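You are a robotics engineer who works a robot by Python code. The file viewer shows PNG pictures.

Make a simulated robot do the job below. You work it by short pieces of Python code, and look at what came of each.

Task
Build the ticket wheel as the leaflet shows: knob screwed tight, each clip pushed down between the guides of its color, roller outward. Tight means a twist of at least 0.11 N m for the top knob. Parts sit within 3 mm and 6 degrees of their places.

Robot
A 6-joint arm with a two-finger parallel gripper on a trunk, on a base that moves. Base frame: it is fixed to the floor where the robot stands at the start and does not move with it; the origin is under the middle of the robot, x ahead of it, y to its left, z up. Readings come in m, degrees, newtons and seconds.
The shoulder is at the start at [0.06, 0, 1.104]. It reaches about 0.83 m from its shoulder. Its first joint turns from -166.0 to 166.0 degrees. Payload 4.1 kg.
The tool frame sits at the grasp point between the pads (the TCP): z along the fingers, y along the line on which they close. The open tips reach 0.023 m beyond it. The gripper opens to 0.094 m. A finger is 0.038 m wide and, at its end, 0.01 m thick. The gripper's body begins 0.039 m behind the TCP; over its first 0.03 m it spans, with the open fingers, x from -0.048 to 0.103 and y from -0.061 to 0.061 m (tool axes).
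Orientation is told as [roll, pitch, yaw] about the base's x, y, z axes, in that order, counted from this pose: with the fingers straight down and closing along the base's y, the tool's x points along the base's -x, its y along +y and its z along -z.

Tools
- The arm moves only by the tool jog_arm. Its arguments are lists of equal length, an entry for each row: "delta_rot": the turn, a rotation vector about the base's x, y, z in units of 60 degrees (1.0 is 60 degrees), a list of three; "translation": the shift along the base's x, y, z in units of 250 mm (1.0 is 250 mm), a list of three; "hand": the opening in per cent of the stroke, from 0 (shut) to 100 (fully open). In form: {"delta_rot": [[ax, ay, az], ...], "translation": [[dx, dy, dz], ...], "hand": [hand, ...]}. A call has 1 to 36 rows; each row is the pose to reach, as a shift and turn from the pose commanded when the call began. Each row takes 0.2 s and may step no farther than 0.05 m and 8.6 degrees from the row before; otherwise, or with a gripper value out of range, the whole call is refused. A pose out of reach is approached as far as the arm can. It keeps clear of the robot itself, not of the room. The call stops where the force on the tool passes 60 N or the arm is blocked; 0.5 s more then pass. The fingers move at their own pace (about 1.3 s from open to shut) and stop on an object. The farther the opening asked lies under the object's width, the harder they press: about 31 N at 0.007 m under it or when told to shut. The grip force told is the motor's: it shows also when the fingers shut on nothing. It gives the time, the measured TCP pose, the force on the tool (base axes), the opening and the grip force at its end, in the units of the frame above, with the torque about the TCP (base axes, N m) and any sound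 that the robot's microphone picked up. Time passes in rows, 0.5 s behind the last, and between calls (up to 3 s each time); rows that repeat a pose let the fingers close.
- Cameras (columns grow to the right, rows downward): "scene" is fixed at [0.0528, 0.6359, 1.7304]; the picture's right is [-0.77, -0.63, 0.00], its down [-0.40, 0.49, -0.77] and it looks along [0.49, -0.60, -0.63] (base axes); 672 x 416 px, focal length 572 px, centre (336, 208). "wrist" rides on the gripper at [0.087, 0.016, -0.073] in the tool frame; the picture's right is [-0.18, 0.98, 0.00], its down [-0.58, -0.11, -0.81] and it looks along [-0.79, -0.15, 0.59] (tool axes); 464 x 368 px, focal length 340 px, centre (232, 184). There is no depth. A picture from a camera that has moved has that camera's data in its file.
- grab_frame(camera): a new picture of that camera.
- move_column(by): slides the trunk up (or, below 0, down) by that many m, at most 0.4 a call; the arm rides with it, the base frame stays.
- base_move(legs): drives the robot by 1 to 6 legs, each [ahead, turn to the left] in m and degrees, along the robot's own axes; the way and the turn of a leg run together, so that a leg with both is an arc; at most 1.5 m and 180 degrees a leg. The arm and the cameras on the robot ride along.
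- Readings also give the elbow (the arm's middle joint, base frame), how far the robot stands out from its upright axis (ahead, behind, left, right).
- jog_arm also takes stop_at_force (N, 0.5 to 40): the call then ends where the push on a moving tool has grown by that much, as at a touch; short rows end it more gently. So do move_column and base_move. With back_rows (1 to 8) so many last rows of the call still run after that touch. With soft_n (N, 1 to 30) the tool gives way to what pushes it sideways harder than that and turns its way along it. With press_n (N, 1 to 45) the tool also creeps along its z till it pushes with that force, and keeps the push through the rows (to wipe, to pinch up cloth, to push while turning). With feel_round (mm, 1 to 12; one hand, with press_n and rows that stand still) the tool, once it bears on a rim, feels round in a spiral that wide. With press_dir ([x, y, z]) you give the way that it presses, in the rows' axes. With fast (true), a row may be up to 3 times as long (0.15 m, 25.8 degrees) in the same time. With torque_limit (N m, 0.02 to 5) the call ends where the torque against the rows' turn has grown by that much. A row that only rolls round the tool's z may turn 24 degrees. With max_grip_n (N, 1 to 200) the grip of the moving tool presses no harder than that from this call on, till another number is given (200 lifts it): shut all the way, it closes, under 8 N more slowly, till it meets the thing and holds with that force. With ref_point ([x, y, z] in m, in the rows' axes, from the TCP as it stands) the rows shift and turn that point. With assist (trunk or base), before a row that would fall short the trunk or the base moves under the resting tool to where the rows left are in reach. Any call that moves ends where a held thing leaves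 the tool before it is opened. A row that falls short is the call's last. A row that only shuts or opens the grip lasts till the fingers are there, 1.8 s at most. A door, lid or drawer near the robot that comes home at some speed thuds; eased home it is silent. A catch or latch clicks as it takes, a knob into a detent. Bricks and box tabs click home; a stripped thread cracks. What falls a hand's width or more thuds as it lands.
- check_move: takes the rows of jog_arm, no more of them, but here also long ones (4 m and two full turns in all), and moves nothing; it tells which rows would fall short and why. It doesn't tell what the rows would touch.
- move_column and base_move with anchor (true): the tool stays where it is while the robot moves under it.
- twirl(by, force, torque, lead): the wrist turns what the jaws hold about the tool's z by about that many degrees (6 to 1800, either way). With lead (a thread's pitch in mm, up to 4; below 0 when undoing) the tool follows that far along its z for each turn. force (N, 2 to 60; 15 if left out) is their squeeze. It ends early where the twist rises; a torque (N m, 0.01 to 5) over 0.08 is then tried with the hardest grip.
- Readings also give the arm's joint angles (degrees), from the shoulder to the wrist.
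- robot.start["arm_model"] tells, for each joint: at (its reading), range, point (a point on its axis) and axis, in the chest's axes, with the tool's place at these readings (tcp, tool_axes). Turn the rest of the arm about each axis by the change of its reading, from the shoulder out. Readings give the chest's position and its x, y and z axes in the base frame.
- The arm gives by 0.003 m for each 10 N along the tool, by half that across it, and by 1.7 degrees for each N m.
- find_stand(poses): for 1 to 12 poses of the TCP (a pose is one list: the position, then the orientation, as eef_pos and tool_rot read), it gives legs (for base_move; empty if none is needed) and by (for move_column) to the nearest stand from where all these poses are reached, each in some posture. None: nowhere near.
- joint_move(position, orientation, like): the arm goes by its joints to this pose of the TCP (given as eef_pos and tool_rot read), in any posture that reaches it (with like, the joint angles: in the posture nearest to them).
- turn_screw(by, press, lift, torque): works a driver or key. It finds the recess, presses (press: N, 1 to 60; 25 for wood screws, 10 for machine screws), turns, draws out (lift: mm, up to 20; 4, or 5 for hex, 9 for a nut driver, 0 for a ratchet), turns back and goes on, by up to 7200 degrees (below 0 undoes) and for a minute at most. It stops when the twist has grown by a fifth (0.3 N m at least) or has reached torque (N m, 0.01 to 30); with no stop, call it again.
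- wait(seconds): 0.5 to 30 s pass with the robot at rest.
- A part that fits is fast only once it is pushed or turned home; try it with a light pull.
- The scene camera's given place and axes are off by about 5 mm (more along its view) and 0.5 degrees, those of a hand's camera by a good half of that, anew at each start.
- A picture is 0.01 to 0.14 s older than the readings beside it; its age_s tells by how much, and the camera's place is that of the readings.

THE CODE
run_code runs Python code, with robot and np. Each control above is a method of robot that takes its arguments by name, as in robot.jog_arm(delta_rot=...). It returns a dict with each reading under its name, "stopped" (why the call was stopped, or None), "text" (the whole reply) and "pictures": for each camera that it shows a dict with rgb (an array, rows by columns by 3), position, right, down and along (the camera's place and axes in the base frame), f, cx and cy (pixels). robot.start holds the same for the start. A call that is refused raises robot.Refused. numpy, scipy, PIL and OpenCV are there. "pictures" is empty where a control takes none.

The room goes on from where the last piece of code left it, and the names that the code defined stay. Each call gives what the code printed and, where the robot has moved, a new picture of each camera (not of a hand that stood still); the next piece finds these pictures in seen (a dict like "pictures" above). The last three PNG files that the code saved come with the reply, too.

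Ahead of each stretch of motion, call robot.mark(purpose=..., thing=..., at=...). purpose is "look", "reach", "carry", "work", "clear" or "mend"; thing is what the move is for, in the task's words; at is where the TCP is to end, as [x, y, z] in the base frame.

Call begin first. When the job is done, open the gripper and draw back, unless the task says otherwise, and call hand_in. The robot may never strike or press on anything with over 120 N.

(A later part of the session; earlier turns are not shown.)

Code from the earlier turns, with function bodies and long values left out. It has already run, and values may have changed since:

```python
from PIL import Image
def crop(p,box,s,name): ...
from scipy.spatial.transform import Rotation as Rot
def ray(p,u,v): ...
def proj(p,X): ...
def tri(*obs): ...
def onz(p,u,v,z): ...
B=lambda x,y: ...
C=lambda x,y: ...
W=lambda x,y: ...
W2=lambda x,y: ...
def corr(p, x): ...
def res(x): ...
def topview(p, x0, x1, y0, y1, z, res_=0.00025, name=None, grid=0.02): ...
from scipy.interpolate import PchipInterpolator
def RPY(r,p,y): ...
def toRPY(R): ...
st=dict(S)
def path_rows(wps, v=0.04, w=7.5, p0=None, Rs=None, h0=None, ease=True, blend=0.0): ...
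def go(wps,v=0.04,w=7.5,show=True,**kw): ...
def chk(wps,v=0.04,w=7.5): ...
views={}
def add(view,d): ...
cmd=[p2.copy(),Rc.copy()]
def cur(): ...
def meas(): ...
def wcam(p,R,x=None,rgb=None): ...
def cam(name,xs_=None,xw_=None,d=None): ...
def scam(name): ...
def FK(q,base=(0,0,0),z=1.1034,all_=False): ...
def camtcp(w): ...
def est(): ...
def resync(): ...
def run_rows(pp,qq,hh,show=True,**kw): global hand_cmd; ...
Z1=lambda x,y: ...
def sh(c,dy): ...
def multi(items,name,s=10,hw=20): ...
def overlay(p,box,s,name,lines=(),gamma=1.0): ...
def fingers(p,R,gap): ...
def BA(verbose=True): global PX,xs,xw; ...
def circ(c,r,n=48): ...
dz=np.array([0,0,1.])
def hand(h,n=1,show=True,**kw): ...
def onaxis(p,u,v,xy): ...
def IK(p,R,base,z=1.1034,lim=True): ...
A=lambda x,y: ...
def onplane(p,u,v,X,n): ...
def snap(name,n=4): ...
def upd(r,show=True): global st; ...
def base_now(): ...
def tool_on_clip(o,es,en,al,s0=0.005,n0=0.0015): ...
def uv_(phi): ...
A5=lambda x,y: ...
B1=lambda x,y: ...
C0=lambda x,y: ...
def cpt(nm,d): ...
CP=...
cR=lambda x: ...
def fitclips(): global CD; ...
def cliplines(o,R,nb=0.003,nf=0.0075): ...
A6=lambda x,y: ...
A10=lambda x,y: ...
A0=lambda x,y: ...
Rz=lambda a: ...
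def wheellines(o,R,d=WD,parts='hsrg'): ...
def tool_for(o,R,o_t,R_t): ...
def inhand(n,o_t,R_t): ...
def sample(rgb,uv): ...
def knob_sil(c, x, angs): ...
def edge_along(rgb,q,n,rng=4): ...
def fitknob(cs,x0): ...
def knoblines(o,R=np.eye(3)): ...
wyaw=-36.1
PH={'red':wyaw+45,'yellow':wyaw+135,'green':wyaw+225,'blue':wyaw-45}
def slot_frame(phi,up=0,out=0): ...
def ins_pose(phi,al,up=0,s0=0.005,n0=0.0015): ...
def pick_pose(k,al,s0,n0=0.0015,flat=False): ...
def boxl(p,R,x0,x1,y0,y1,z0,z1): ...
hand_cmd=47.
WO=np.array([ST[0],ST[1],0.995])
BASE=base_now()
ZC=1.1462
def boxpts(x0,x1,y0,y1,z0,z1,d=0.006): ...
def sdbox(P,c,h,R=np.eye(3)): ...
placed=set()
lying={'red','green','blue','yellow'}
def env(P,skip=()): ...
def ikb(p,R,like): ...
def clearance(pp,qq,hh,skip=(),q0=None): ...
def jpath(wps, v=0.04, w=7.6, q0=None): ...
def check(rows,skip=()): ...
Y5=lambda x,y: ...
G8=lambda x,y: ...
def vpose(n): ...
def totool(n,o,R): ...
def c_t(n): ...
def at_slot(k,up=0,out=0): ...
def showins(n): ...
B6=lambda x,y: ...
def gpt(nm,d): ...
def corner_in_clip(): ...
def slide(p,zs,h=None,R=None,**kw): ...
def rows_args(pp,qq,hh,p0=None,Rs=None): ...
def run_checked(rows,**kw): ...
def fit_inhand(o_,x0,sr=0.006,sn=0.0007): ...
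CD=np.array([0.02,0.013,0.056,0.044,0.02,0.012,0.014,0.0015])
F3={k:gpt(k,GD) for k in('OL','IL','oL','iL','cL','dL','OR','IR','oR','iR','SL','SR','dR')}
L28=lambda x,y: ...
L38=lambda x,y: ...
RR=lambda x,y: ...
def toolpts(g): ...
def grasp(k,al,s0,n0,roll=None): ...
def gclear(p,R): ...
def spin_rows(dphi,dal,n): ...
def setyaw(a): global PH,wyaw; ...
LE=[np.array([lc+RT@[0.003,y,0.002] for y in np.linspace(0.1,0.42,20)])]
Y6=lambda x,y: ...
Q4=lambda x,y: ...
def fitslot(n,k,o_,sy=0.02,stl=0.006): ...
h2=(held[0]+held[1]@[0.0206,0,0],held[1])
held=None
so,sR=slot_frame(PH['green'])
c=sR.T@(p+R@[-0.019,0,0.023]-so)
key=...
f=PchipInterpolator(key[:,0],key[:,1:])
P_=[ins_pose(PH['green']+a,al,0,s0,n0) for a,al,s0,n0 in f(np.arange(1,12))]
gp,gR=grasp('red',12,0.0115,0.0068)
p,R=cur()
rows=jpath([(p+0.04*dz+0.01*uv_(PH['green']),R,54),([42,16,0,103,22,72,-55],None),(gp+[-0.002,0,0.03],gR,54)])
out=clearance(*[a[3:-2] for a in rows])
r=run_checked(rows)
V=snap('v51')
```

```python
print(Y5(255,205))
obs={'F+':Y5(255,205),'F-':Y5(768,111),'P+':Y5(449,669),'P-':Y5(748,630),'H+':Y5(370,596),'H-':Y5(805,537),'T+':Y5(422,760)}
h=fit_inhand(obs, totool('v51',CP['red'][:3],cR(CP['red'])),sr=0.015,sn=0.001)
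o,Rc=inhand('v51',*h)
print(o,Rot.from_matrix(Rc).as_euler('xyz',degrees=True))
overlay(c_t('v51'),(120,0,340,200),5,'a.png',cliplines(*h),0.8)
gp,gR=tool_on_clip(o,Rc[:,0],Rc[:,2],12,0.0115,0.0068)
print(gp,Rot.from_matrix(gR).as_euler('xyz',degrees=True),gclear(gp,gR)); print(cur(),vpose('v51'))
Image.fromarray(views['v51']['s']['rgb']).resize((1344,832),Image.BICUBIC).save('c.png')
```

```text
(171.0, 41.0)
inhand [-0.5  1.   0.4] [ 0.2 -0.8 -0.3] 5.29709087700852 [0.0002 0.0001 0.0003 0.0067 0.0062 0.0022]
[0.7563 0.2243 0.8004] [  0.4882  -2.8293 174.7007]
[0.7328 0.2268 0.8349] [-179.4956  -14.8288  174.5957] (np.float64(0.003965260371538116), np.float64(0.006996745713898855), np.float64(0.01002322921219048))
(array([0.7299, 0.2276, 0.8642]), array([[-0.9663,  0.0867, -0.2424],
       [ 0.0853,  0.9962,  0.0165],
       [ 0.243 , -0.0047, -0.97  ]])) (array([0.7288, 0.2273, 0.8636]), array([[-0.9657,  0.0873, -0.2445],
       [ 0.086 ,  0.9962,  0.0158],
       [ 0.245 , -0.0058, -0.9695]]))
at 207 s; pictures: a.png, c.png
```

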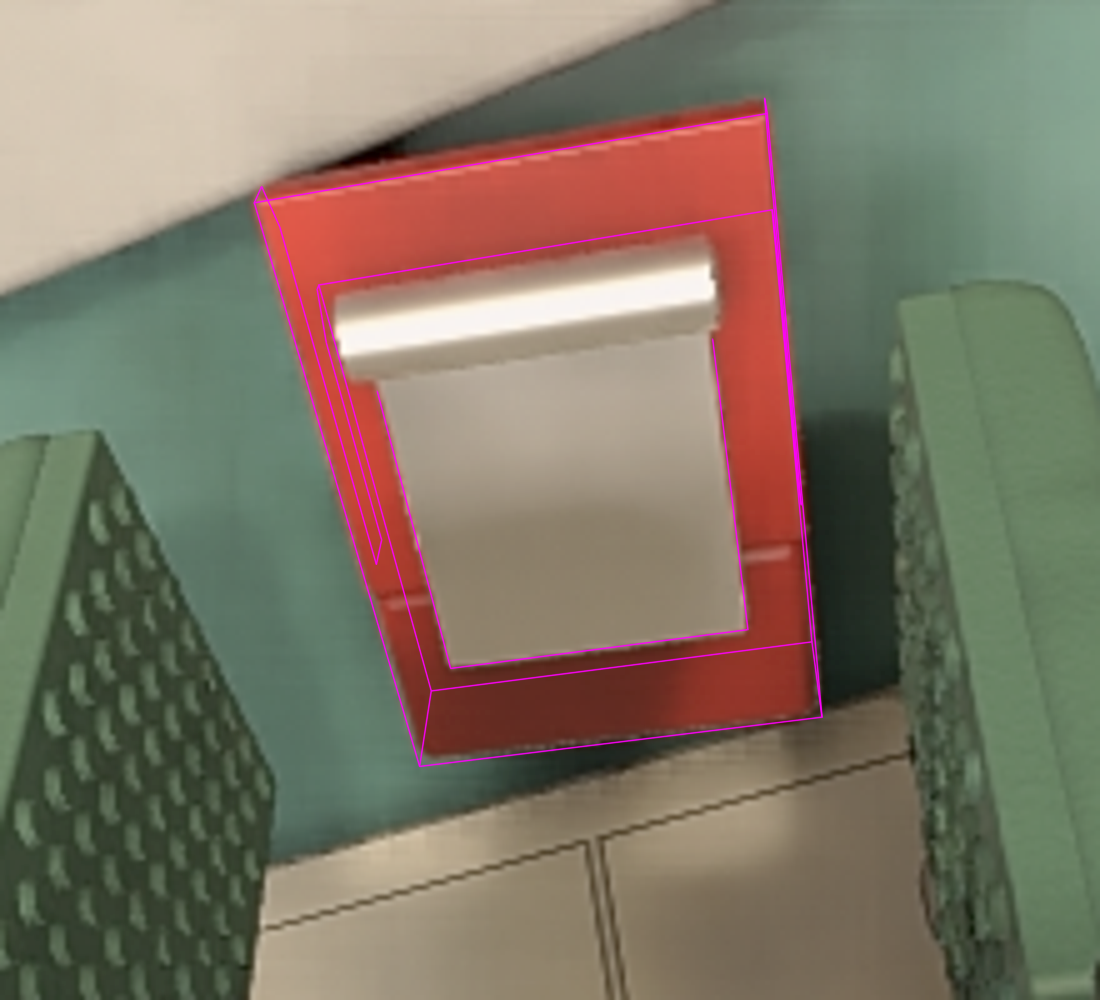

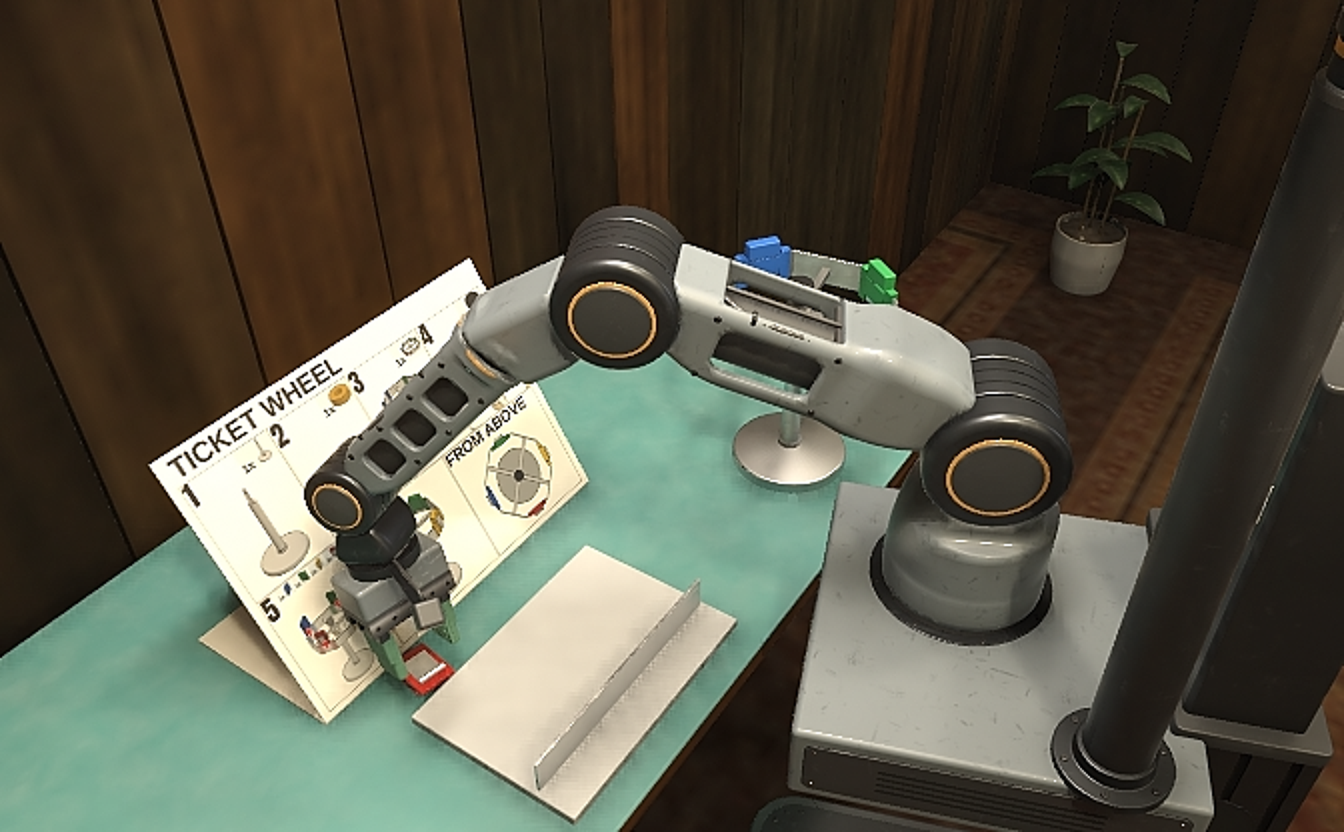

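```python
cmd[0],cmd[1]=vpose('v51')
n_=Rc[:,2]
gp,gR=tool_on_clip(o,Rc[:,0],Rc[:,2],11.5,0.0115,0.0066)
print(gclear(gp,gR))
robot.mark(purpose='reach',thing='red clip',at=gp.tolist())
r=go([(gp+0.013*n_,gR,53),(gp+0.006*n_,gR,53),(gp,gR,53)],v=0.008,stop_at_force=3)
V=snap('v52')
hh=totool('v52',o,Rc)
overlay(c_t('v52'),(120,40,340,240),6,'a.png',cliplines(*hh),0.8)
```

```text
(np.float64(0.004477217186504064), np.float64(0.006796996755192186), np.float64(0.00965407192882131))
{'stopped': None, 'time_s': 208.6, 'eef_pos': [0.734, 0.2271, 0.8354], 'tool_rot': [-0.6, 14.7, -5.3], 'ft_force': [-0.6, -0.3, -0.7], 'moment': [0.0, 0.0, 0.0], 'finger_gap': 0.0509, 'grip_force': 0.0, 'joint angles': [-6.2, 66.6, 0.0, 72.6, 10.5, 53.4, 30.3], 'chest position': [0.2598, -0.0943, 1.1462]}
cmd [0.7325 0.2268 0.8346] [-0.5  14.33 -5.4 ] est-cmd mm [1.  0.7 1.1] [-0.04  0.3   0.04]
at 209 s; pictures: scene, wrist, a.png
```

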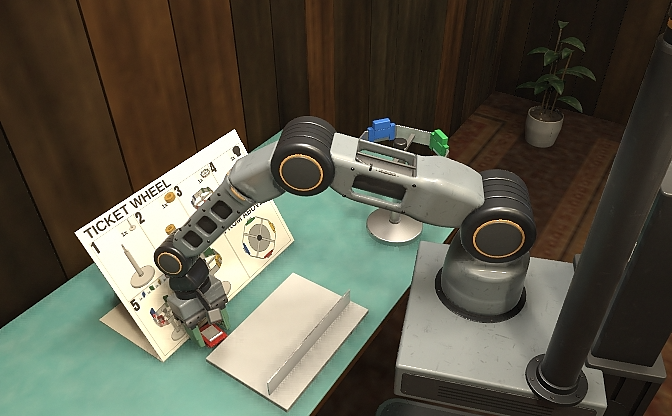

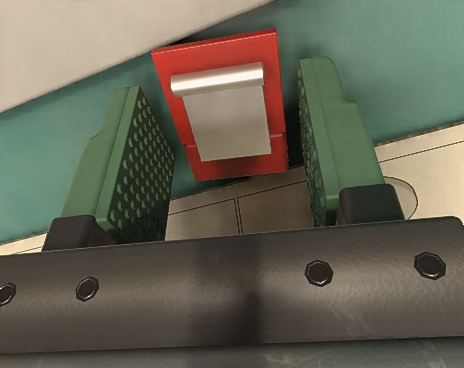

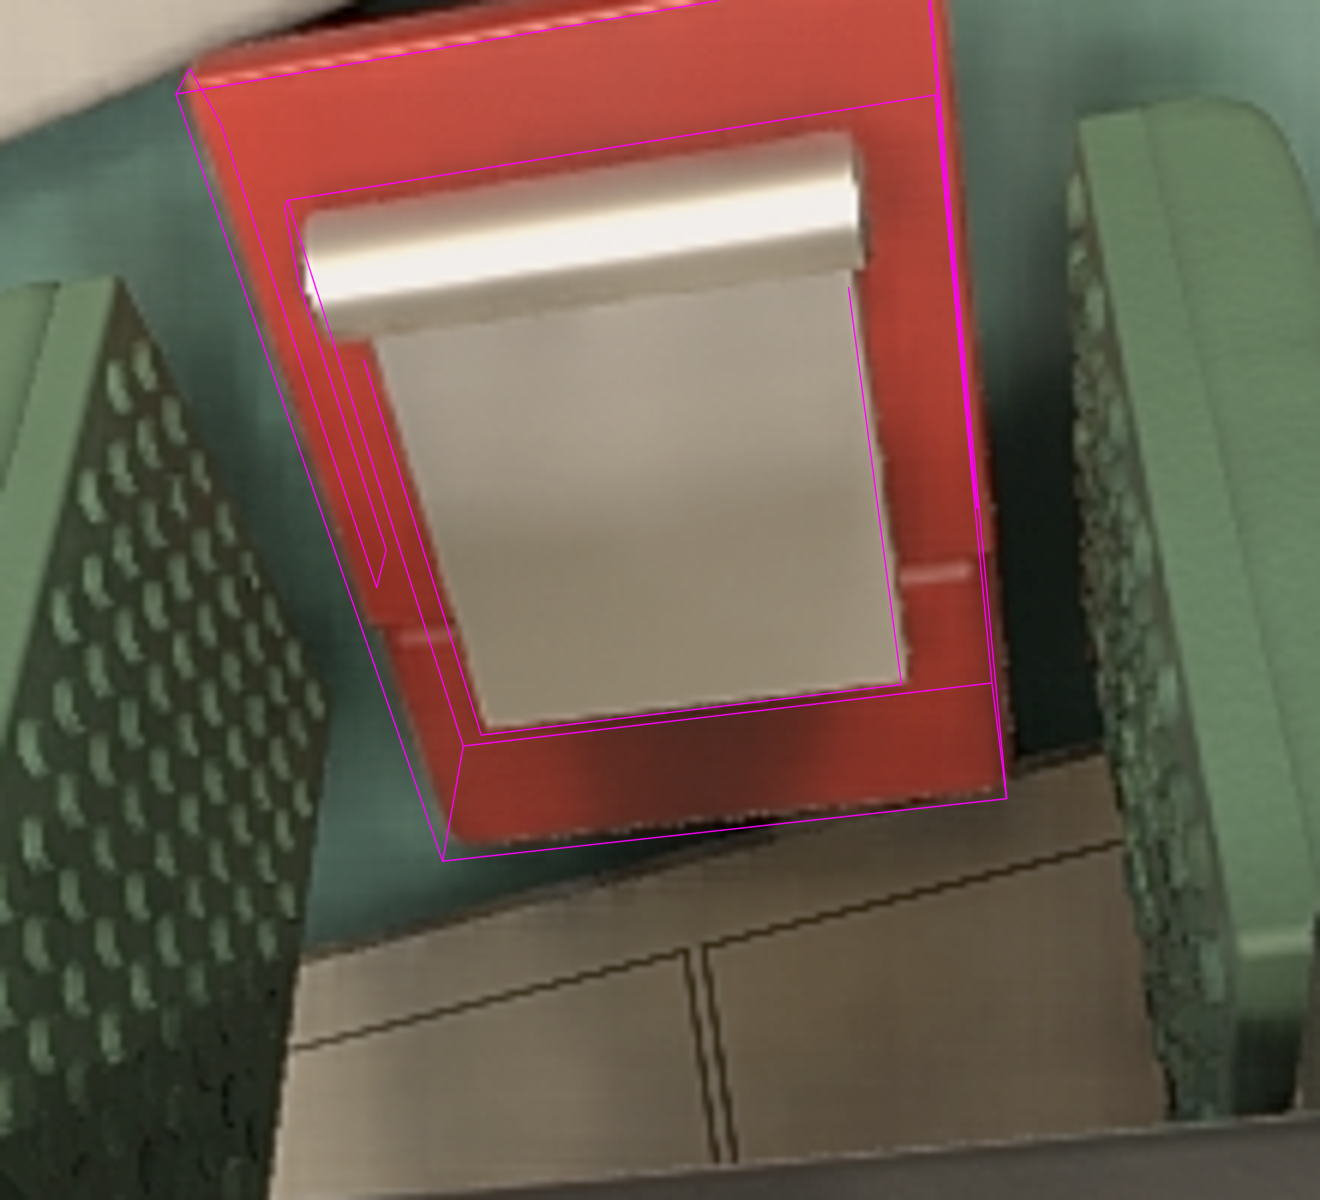

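```python
held=fit_inhand({'F+':Y6(188,88),'P+':Y6(487,729),'P-':Y6(907,680),'H+':Y6(373,625),'H-':Y6(991,552),'T+':Y6(458,846),'F-':(276.4,33.3)},hh,sr=0.015,sn=0.001)
corner_in_clip()
o2,R2=inhand('v52',*held);print(o2,Rot.from_matrix(R2).as_euler('xyz',degrees=True))
overlay(c_t('v52'),(120,10,340,210),6,'a.png',cliplines(*held),0.8)
```

```text
inhand [ 0.1 -0.6 -0.6] [-0.6 -0.1 -0. ] 6.660365537779136 [0.0002 0.0001 0.0002 0.0053 0.0047 0.0019]
corner s,n [0.011  0.0001 0.0079] alpha 11.567777731572168 short by 0.00952358988581613
[0.7562 0.225  0.7998] [ -0.1455  -2.9602 174.686 ]
at 209 s; pictures: a.png
```

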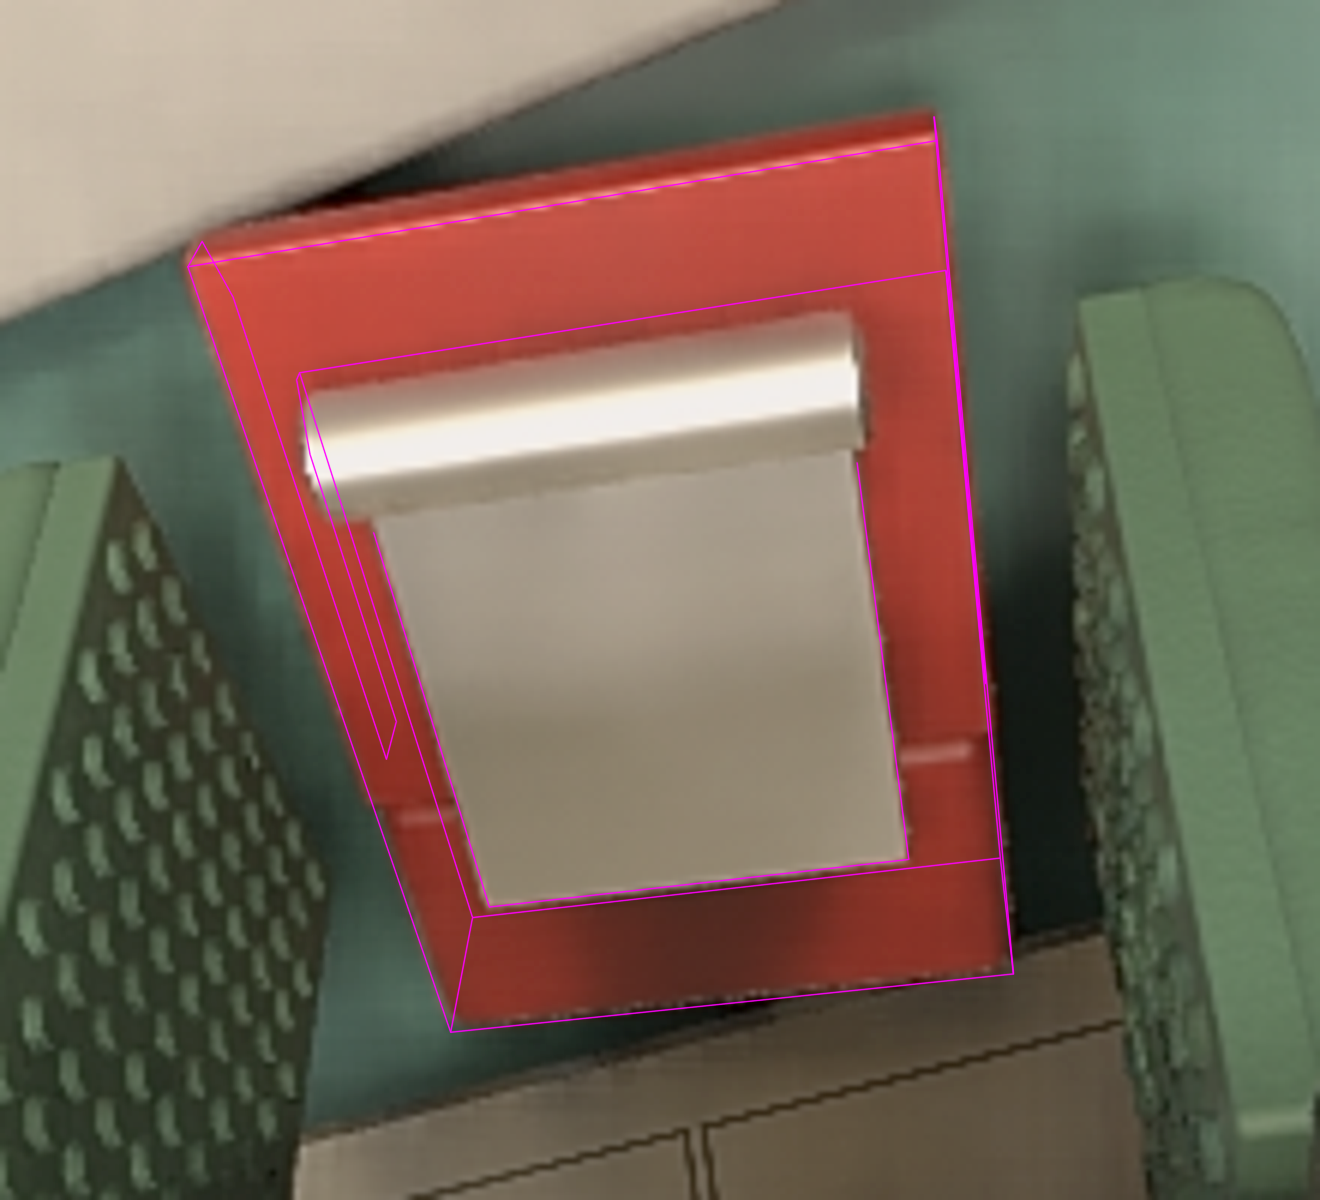

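```python
print(CD)
p,R=cur()
r=slide(p,[-0.001,-0.001],h=[50,30])
held=(held[0]+R.T@(0.001*dz),held[1])
if 0.036<st['finger_gap']<0.041:
    lying.discard('red')
    robot.mark(purpose='carry',thing='red clip',at=at_slot('red',0.046)[0].tolist())
    p,R=cur()
    r=go([(p+[0,0,0.014],R,30),(p+[-0.006,0,0.04],R,30)],v=0.012)
V=snap('v53')
overlay(c_t('v53'),(120,10,340,210),6,'a.png',cliplines(*held),0.8)
overlay(c_t('v53'),(120,10,340,210),6,'b.png',[],0.8)
```

```text
[0.02   0.013  0.056  0.044  0.02   0.012  0.014  0.0015]
{'stopped': None, 'time_s': 209.3, 'eef_pos': [0.7317, 0.2272, 0.8347], 'tool_rot': [-0.6, 14.7, -5.3], 'ft_force': [-0.5, 0.2, 1.4], 'moment': [-0.04, 0.0, 0.01], 'finger_gap': 0.0393, 'grip_force': 30.3, 'joint angles': [-6.2, 66.7, 0.0, 72.4, 10.5, 53.4, 30.4], 'chest position': [0.2597, -0.0943, 1.1462]}
cmd [0.7325 0.2268 0.8336] [-0.5  14.33 -5.4 ] est-cmd mm [-0.4 -0.7  1.8] [-0.1   0.27  0.03]
{'stopped': None, 'time_s': 210.6, 'eef_pos': [0.7265, 0.2266, 0.8734], 'tool_rot': [-0.6, 14.7, -5.3], 'ft_force': [0.5, 0.2, -0.7], 'moment': [0.01, 0.0, 0.0], 'finger_gap': 0.0393, 'grip_force': 31.2, 'joint angles': [-6.6, 60.3, 0.0, 77.4, 10.4, 54.8, 30.9], 'chest position': [0.2599, -0.0942, 1.1462]}
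cmd [0.7265 0.2268 0.8736] [-0.5  14.33 -5.4 ] est-cmd mm [ 0.1 -0.8  0.4] [-0.12  0.33 -0.  ]
at 211 s; pictures: scene, wrist, a.png, b.png
```

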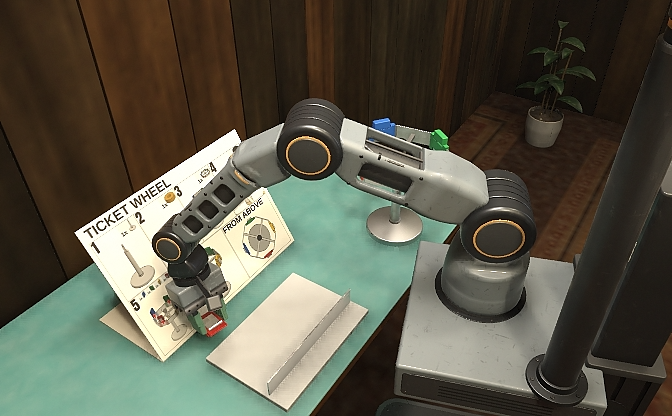

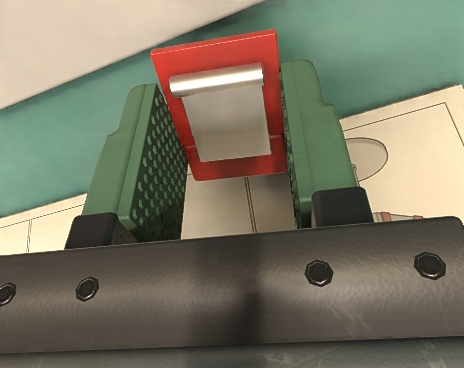

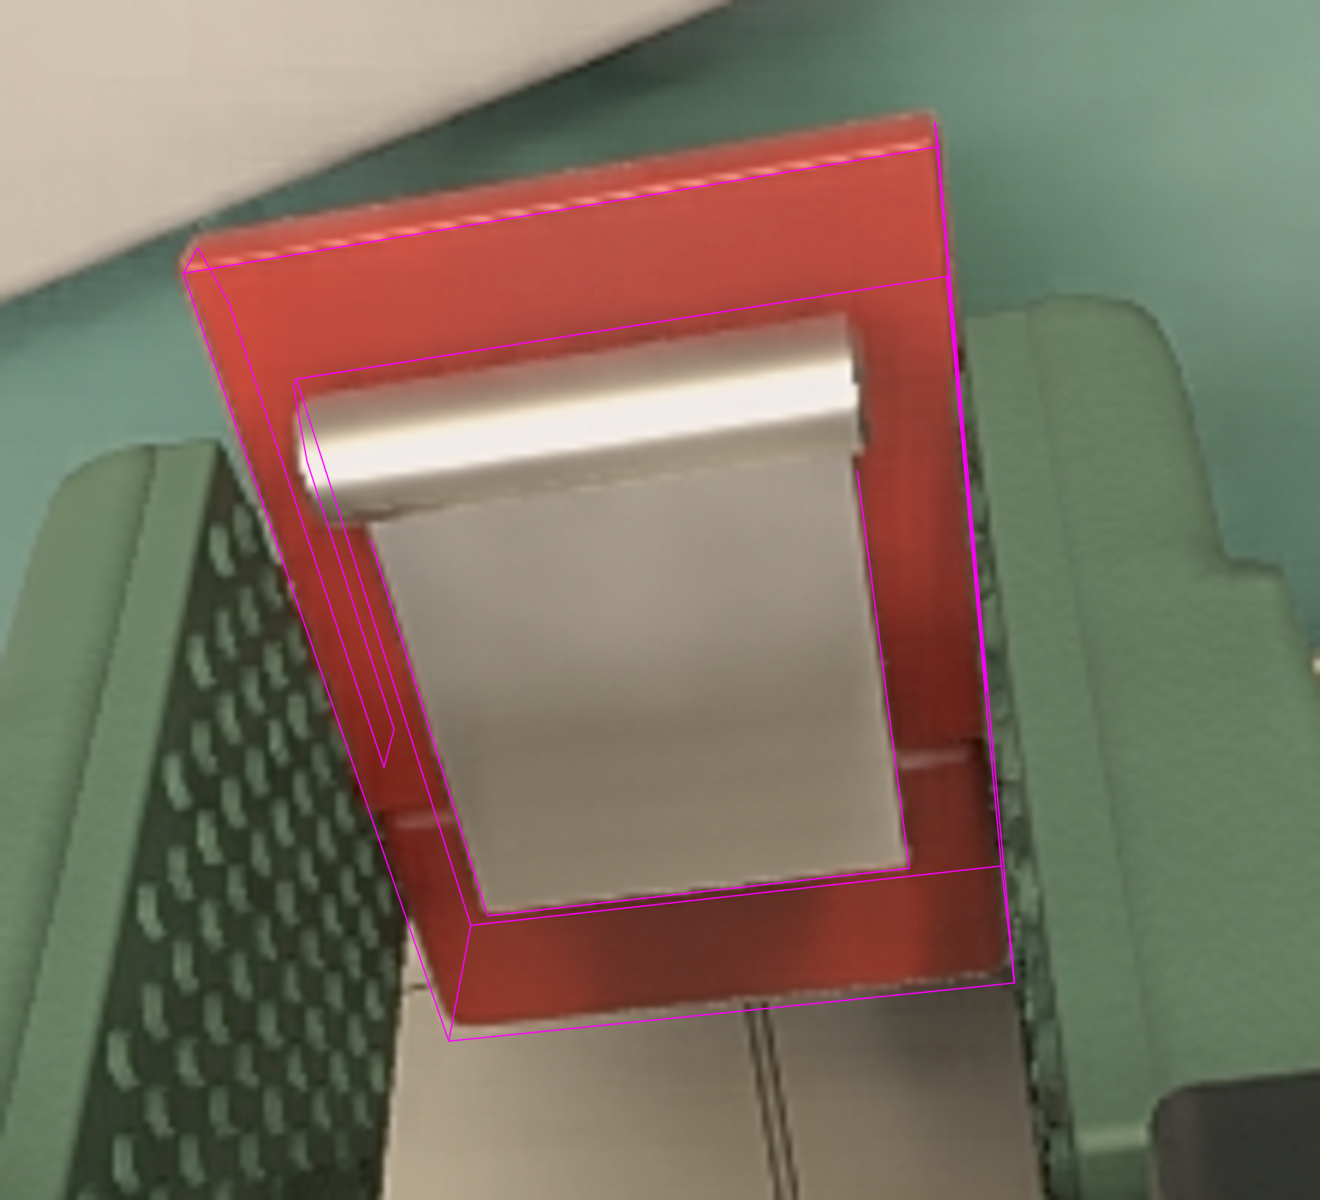

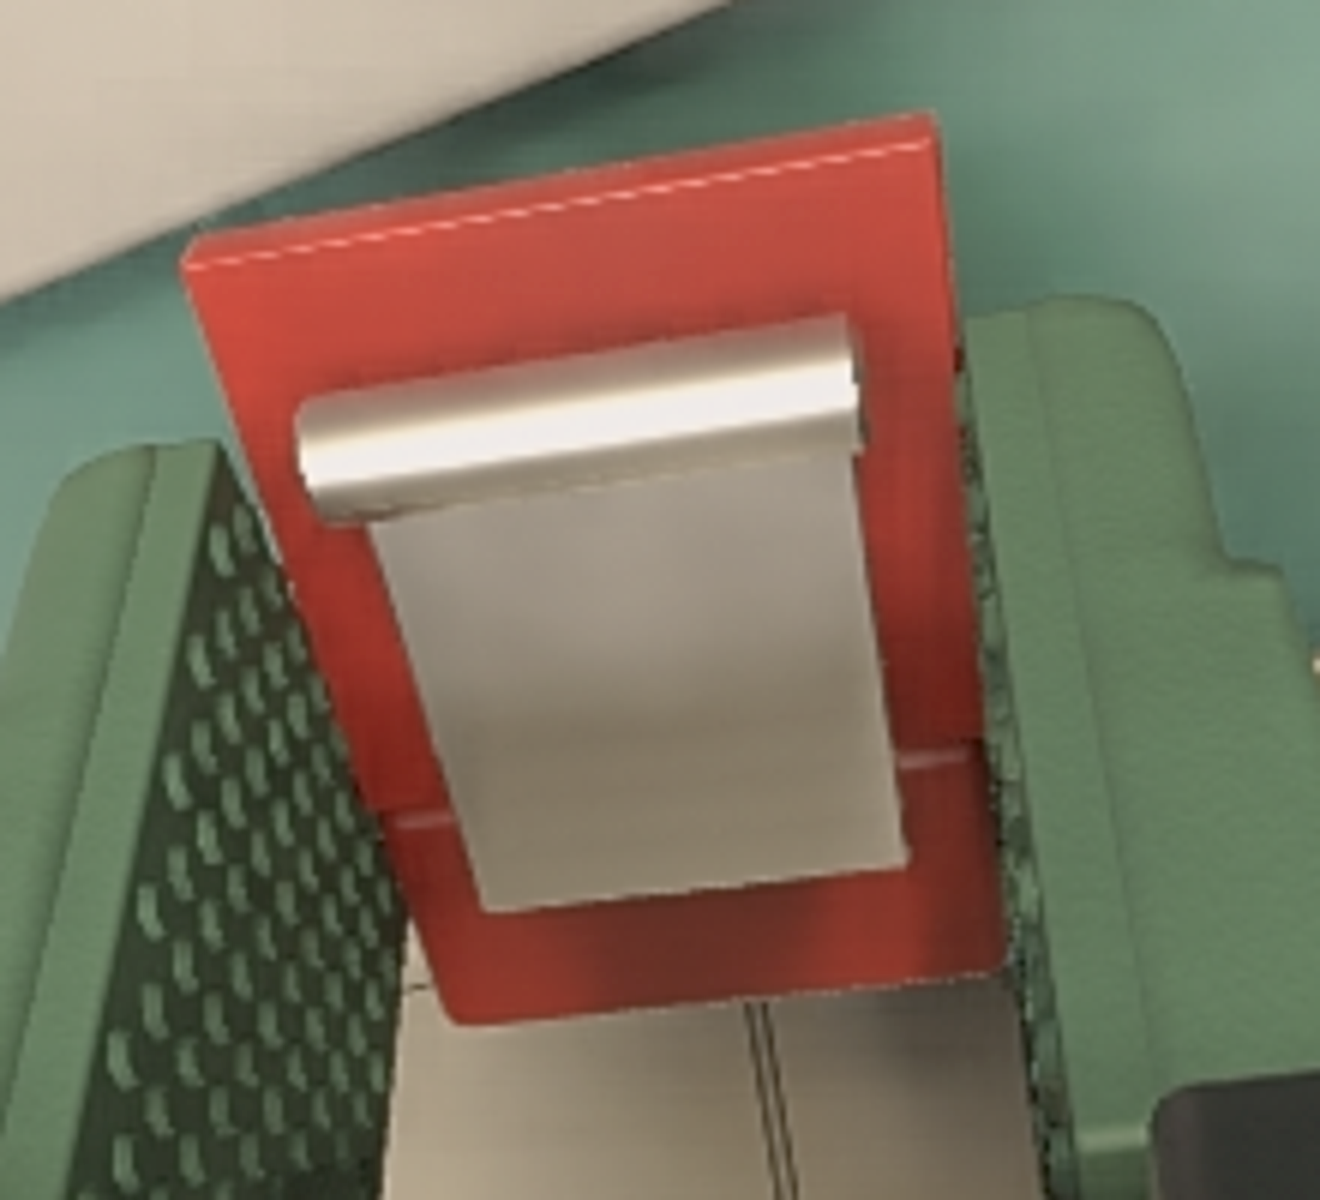

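```python
Y7=lambda x,y:(120+x/6,10+y/6)
held=fit_inhand({'F+':Y7(181,270),'F-':Y7(939,141),'P+':Y7(484,912),'P-':Y7(906,862),'H+':Y7(370,810),'H-':Y7(990,737),'T+':Y7(452,1028)},held,sr=0.01,sn=0.0007)
corner_in_clip()
print(PH, [q.round(1) for q in IK(*at_slot('red',0.078),BASE,ZC)],[q.round(1) for q in IK(*at_slot('red',0.046),BASE,ZC)])
def carry_rows(wps):
    rows=jpath(wps+[(*at_slot('red',0.078),None)])
    pz,Rr=at_slot('red',0.046)
    ex=[pz+z*dz for z in (0.02,0.009,0.003,0)]
    return (np.vstack([rows[0],ex]),np.concatenate([rows[1],[Rr]*4]),np.r_[rows[2],[hand_cmd]*4])
rows=carry_rows([])
clearance(*rows);print(rows[0].round(3))
```

```text
inhand [ 0.4  0.1 -0.4] [ 0.1 -0.4 -0.1] 3.799440510303166 [0.0001 0.0001 0.0002 0.0048 0.0043 0.0018]
corner s,n [ 0.0106 -0.      0.0072] alpha 11.153208981939203 short by 0.013305027356439838
{'red': 60.8, 'yellow': 150.8, 'green': 240.8, 'blue': -29.200000000000003} [array([ 20.4,  39.3,   0. ,  99.2, -55.2, 103.4, 146.2]), array([  20.4,   39.3,    0. ,   99.2,  124.8, -103.4,  -33.8])] [array([ 20.4,  43.4,   0. ,  98.7, -54.6, 101.3, 149.2]), array([  20.4,   43.4,    0. ,   98.7,  125.4, -101.3,  -30.8])]
24 rows; clear mm {'table': (41, 0), 'tray': (33, 0), 'leaf': (27, 0), 'wheel': (4, 23)}
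 q min [ -7.  39.   0.  77. -55.  55.  31.] max [ 20.  60.   0.  99.  10. 103. 149.] step [2. 1. 0. 1. 4. 3. 7.] end [ 20.  43.   0.  99. -55. 101. 149.]
[[ 0.727  0.213  0.877]
 [ 0.729  0.187  0.885]
 [ 0.73   0.161  0.893]
 [ 0.731  0.136  0.902]
 [ 0.731  0.111  0.912]
 [ 0.732  0.086  0.922]
 [ 0.731  0.062  0.932]
 [ 0.731  0.039  0.944]
 [ 0.73   0.016  0.956]
 [ 0.728 -0.006  0.968]
 [ 0.727 -0.027  0.981]
 [ 0.725 -0.048  0.994]
 [ 0.722 -0.067  1.008]
 [ 0.72  -0.086  1.022]
 [ 0.717 -0.104  1.036]
 [ 0.714 -0.121  1.05 ]
 [ 0.711 -0.137  1.065]
 [ 0.707 -0.151  1.08 ]
 [ 0.703 -0.165  1.095]
 [ 0.701 -0.172  1.102]
 [ 0.701 -0.172  1.09 ]
 [ 0.701 -0.172  1.079]
 [ 0.701 -0.172  1.073]
 [ 0.701 -0.172  1.07 ]]
at 211 s; pictures: none, as the robot has not moved
```

```python
q_=IK(*at_slot('red',0.046),BASE,ZC)[0]
for i in (6,12,16,19):
    clearance(rows[0][i:i+3],rows[1][i:i+3],rows[2][i:i+3],q0=[q for q in IK(rows[0][i],rows[1][i],BASE,ZC) if q[5]>0][0])
P_=[at_slot('red',u) for u in (0.046,0.03,0.012)]+[ins_pose(PH['red'],22,0,0.002,0.0068),ins_pose(PH['red'],35,0,0.001,0.004),ins_pose(PH['red'],35,-0.005,0.001,0.004)]
clearance(np.array([a[0] for a in P_]),np.array([a[1] for a in P_]),np.full(len(P_),47),q0=q_)
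```

```text
3 rows; clear mm {'leaf': (57, 0)}
 q min [  3.  50.   0.  86. -21.  72.  74.] max [  6.  52.   0.  88. -14.  78.  86.] step [1. 1. 0. 1. 4. 3. 6.] end [  6.  50.   0.  88. -21.  78.  86.]
3 rows; clear mm {'wheel': (48, 2)}
 q min [ 12.  44.   0.  92. -41.  88. 109.] max [ 14.  46.   0.  94. -34.  93. 121.] step [1. 1. 0. 1. 3. 2. 6.] end [ 14.  44.   0.  94. -41.  93. 121.]
3 rows; clear mm {'wheel': (12, 1)}
 q min [ 17.  40.   0.  97. -54.  97. 132.] max [ 20.  42.   0.  99. -47. 102. 143.] step [1. 1. 0. 1. 3. 2. 6.] end [ 20.  40.   0.  99. -54. 102. 143.]
3 rows; clear mm {'wheel': (13, 2)}
 q min [ 20.  39.   0.  99. -55. 102. 146.] max [ 20.  42.   0.  99. -55. 103. 148.] step [0. 1. 0. 0. 0. 1. 1.] end [ 20.  42.   0.  99. -55. 102. 148.]
6 rows; clear mm {'wheel': (0, 1)}
 q min [ 20.  36.   0.  98. -55.  81. 146.] max [ 23.  48.   0. 104. -45. 101. 152.] step [ 2.  7.  0.  3.  5. 10.  4.] end [ 23.  36.   0. 104. -45.  81. 146.]
at 211 s; pictures: none, as the robot has not moved
```

```python
rows=carry_rows([(*at_slot('red',0.066,0.04),None)])
c_=clearance(rows[0][:-3],rows[1][:-3],rows[2][:-3])
assert min(v[0] for v in c_.values())>0.012
r=run_checked(rows)
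V=snap('v54')
showins('v54')
overlay(cam('v54'),(0,0,464,200),3.4,'b.png',[],0.8)
```

```text
23 rows; clear mm {'table': (38, 0), 'tray': (31, 0), 'leaf': (28, 0), 'wheel': (24, 22)}
 q min [ -7.  39.   0.  77. -55.  55.  31.] max [ 20.  60.   0.  99.  10. 106. 147.] step [3. 4. 0. 5. 4. 4. 7.] end [ 20.  41.   0.  99. -55. 103. 147.]
every row is in reach
{'stopped': None, 'time_s': 216.1, 'eef_pos': [0.7004, -0.1726, 1.0693], 'tool_rot': [-1.0, -78.5, -119.0], 'ft_force': [0.5, 0.0, -0.5], 'moment': [-0.01, 0.02, -0.05], 'finger_gap': 0.0393, 'grip_force': 31.2, 'joint angles': [20.4, 43.3, 0.0, 98.8, -54.4, 101.1, 149.2], 'chest position': [0.2599, -0.0943, 1.1462]}
cmd [ 0.7013 -0.172   1.0702] [  -0.73  -78.85 -119.1 ] est-cmd mm [ 0.1 -0.5 -0.8] [ 0.15 -0.09 -0.03]
at 216 s; pictures: scene, wrist, a.png, c.png, b.png
```

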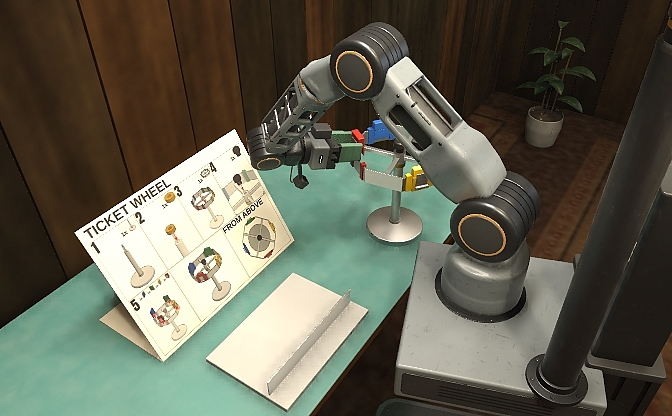

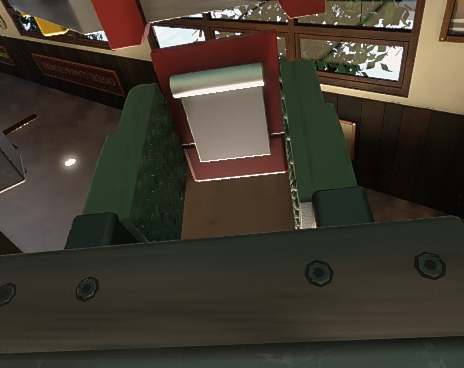

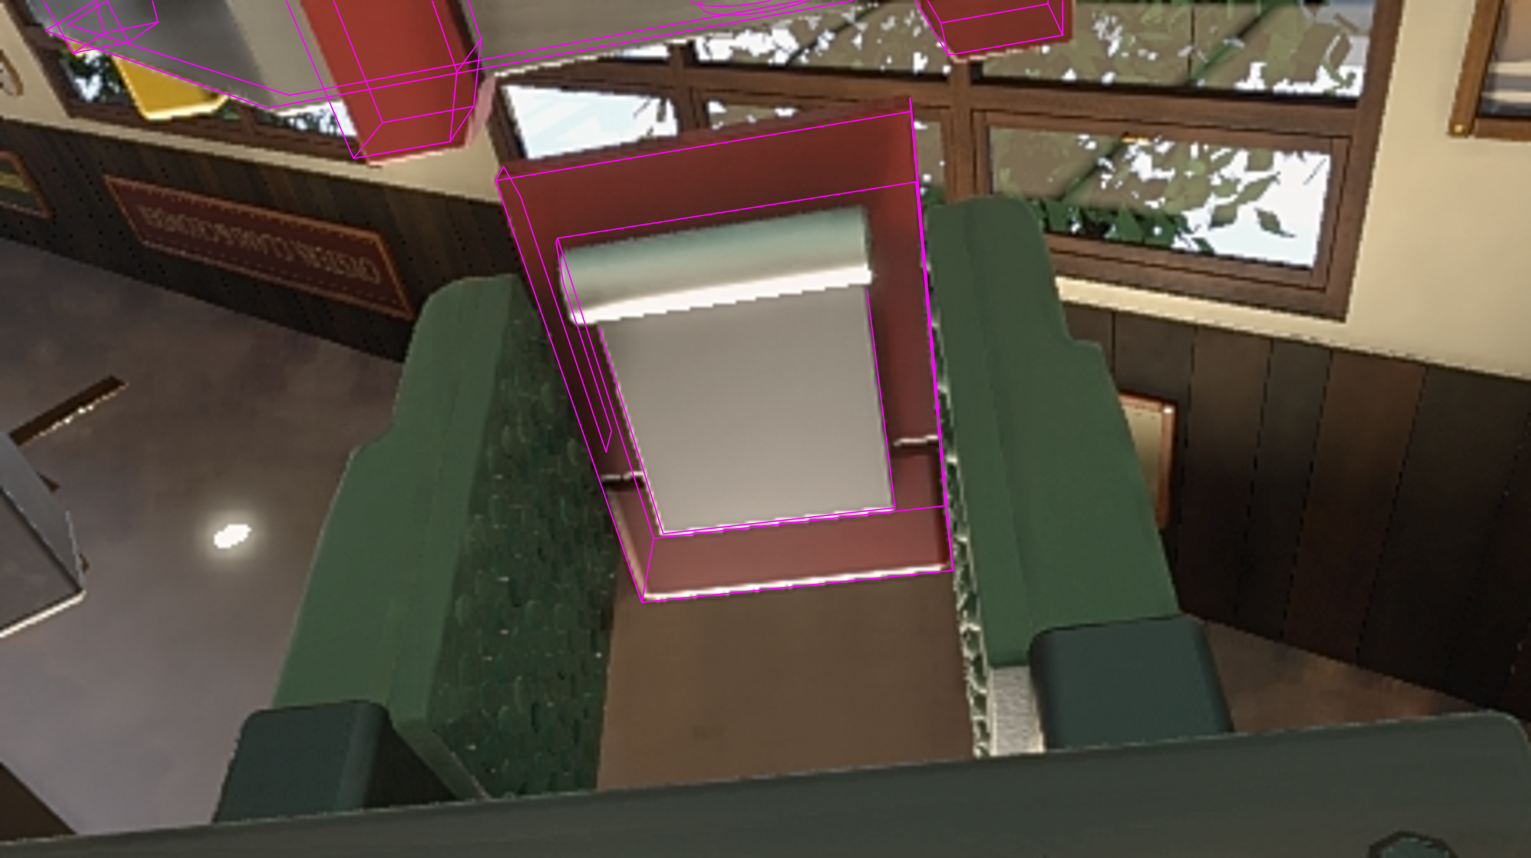

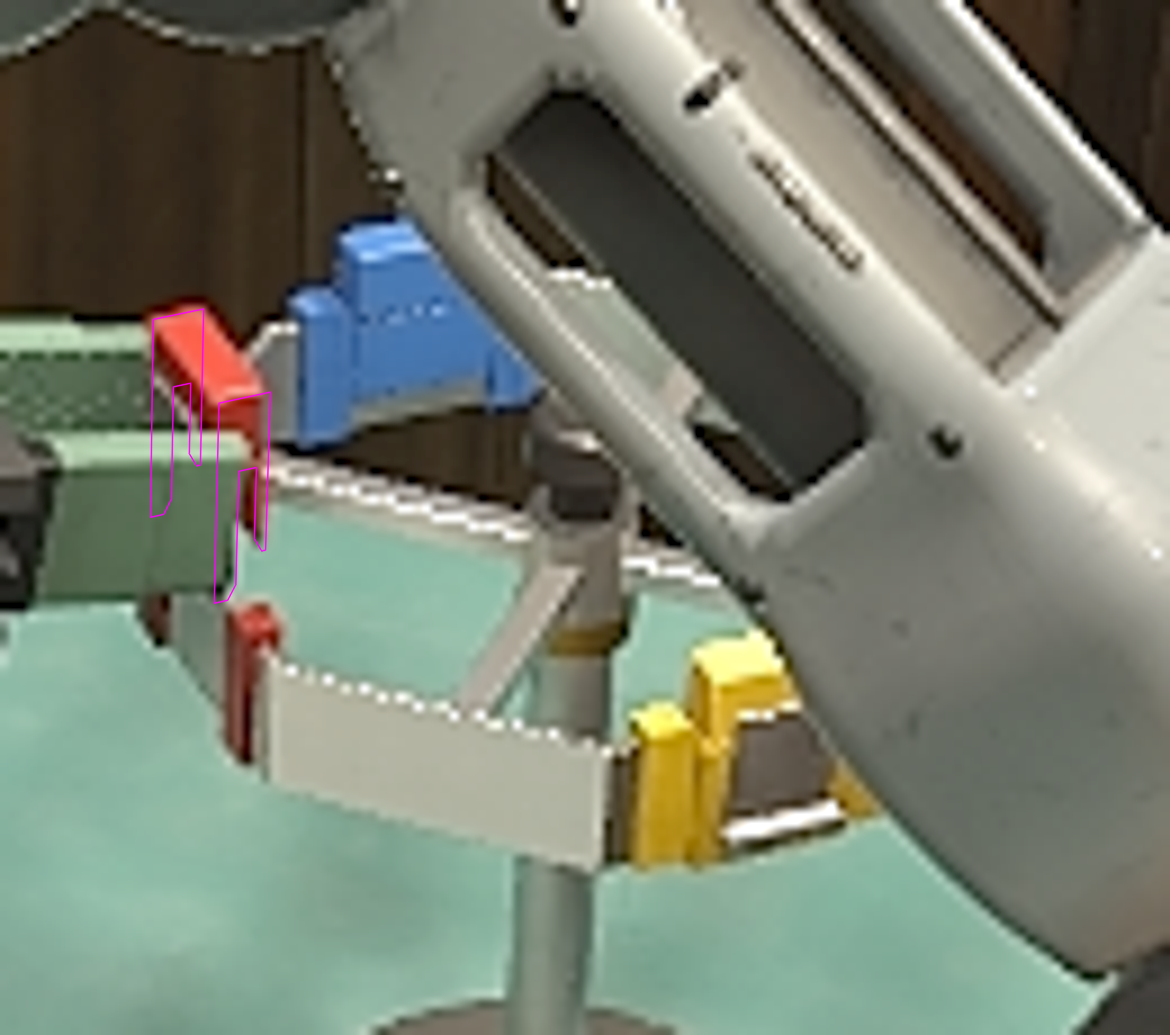

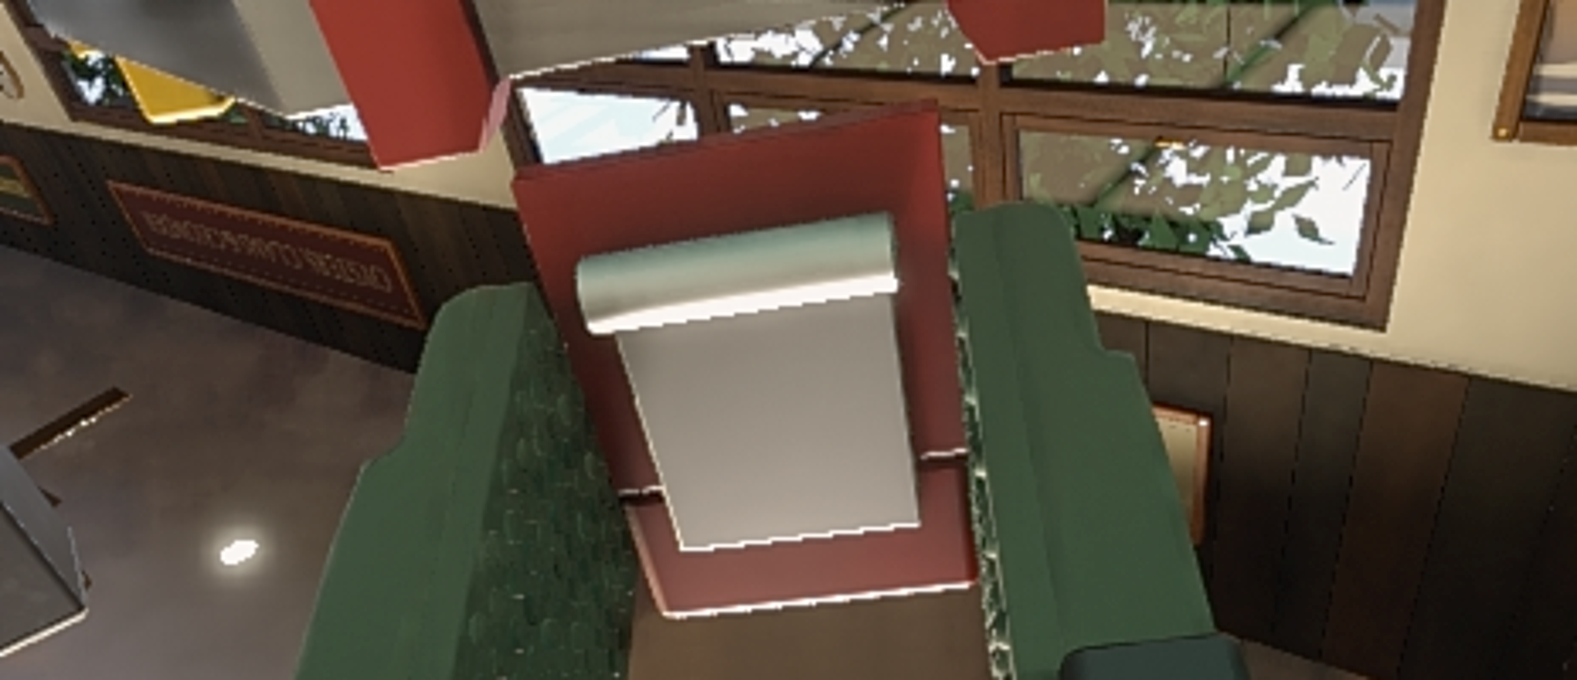

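```python
print(F3)
ob=dict(OL=Q4(381,171),IL=Q4(481,151),SL=Q4(495,84),cL=Q4(282,117),OR=Q4(1106,42),IR=Q4(987,63),dL=Q4(45,33))
e,er,x=fitslot('v54','red',ob)
e,er,x=fitslot('v54','red',{k:v for k,v in ob.items() if k!='SL'})
overlay(cam('v54'),(0,0,170,70),9,'a.png',[],0.8)
overlay(cam('v54'),(250,0,350,50),12,'b.png',[],0.8)
overlay(scam('v54'),(335,95,465,210),9,'c.png',wheellines(WO,Rz(wyaw)),0.8)
```

```text
{'OL': array([0.1048, 0.034 , 0.04  ]), 'IL': array([0.1048, 0.0234, 0.04  ]), 'oL': array([0.0952, 0.034 , 0.04  ]), 'iL': array([0.0952, 0.0234, 0.04  ]), 'cL': array([0.1015, 0.042 , 0.035 ]), 'dL': array([0.042 , 0.1015, 0.035 ]), 'OR': array([ 0.1048, -0.034 ,  0.04  ]), 'IR': array([ 0.1048, -0.0234,  0.04  ]), 'oR': array([ 0.0952, -0.034 ,  0.04  ]), 'iR': array([ 0.0952, -0.0234,  0.04  ]), 'SL': array([0.1048, 0.0207, 0.0355]), 'SR': array([ 0.1048, -0.0207,  0.0355]), 'dR': array([ 0.042 , -0.1015,  0.035 ]), 'N1': array([0.034 , 0.1048, 0.04  ]), 'N2': array([0.0234, 0.0952, 0.04  ]), 'N3': array([-0.0207,  0.1048,  0.0355]), 'N4': array([-0.034 ,  0.0952,  0.    ]), 'SP': array([-0.0665, -0.0728,  0.022 ]), 'M1': array([-0.034 , -0.0952,  0.04  ]), 'M2': array([-0.0207, -0.1048,  0.0355]), 'cR': array([ 0.1015, -0.042 ,  0.035 ]), 'cLb': array([0.1015, 0.042 , 0.    ]), 'cRb': array([ 0.1015, -0.042 ,  0.    ]), 'dLb': array([0.042 , 0.1015, 0.    ]), 'dRb': array([ 0.042 , -0.1015,  0.    ]), 'OLb': array([0.1048, 0.034 , 0.    ]), 'SLb': array([0.1048, 0.0207, 0.    ]), 'SRb': array([ 0.1048, -0.0207,  0.    ])}
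wheel offset r,t,z mm [0.04 0.05 0.01] rot [-0.18 -0.38 -0.73] 19.8 [0.0004 0.0003 0.0004 0.0017 0.0037 0.0027]
slot mouth rel. rim top r,t,z mm [-0.16  0.98 19.71] rot err [0.18 0.26 0.71] guide tops in tool [array([ 28.9, -22.3,  29.4]), array([28.6, 24.5, 29.4])]
wheel offset r,t,z mm [ 0.29 -0.05 -0.14] rot [-0.12 -0.42 -0.62] 9.2 [0.0004 0.0003 0.0004 0.0017 0.0037 0.0023]
slot mouth rel. rim top r,t,z mm [-0.39  0.91 19.78] rot err [0.12 0.31 0.6 ] guide tops in tool [array([ 28.9, -22.4,  29.2]), array([28.7, 24.4, 29.1])]
at 216 s; pictures: a.png, b.png, c.png
```

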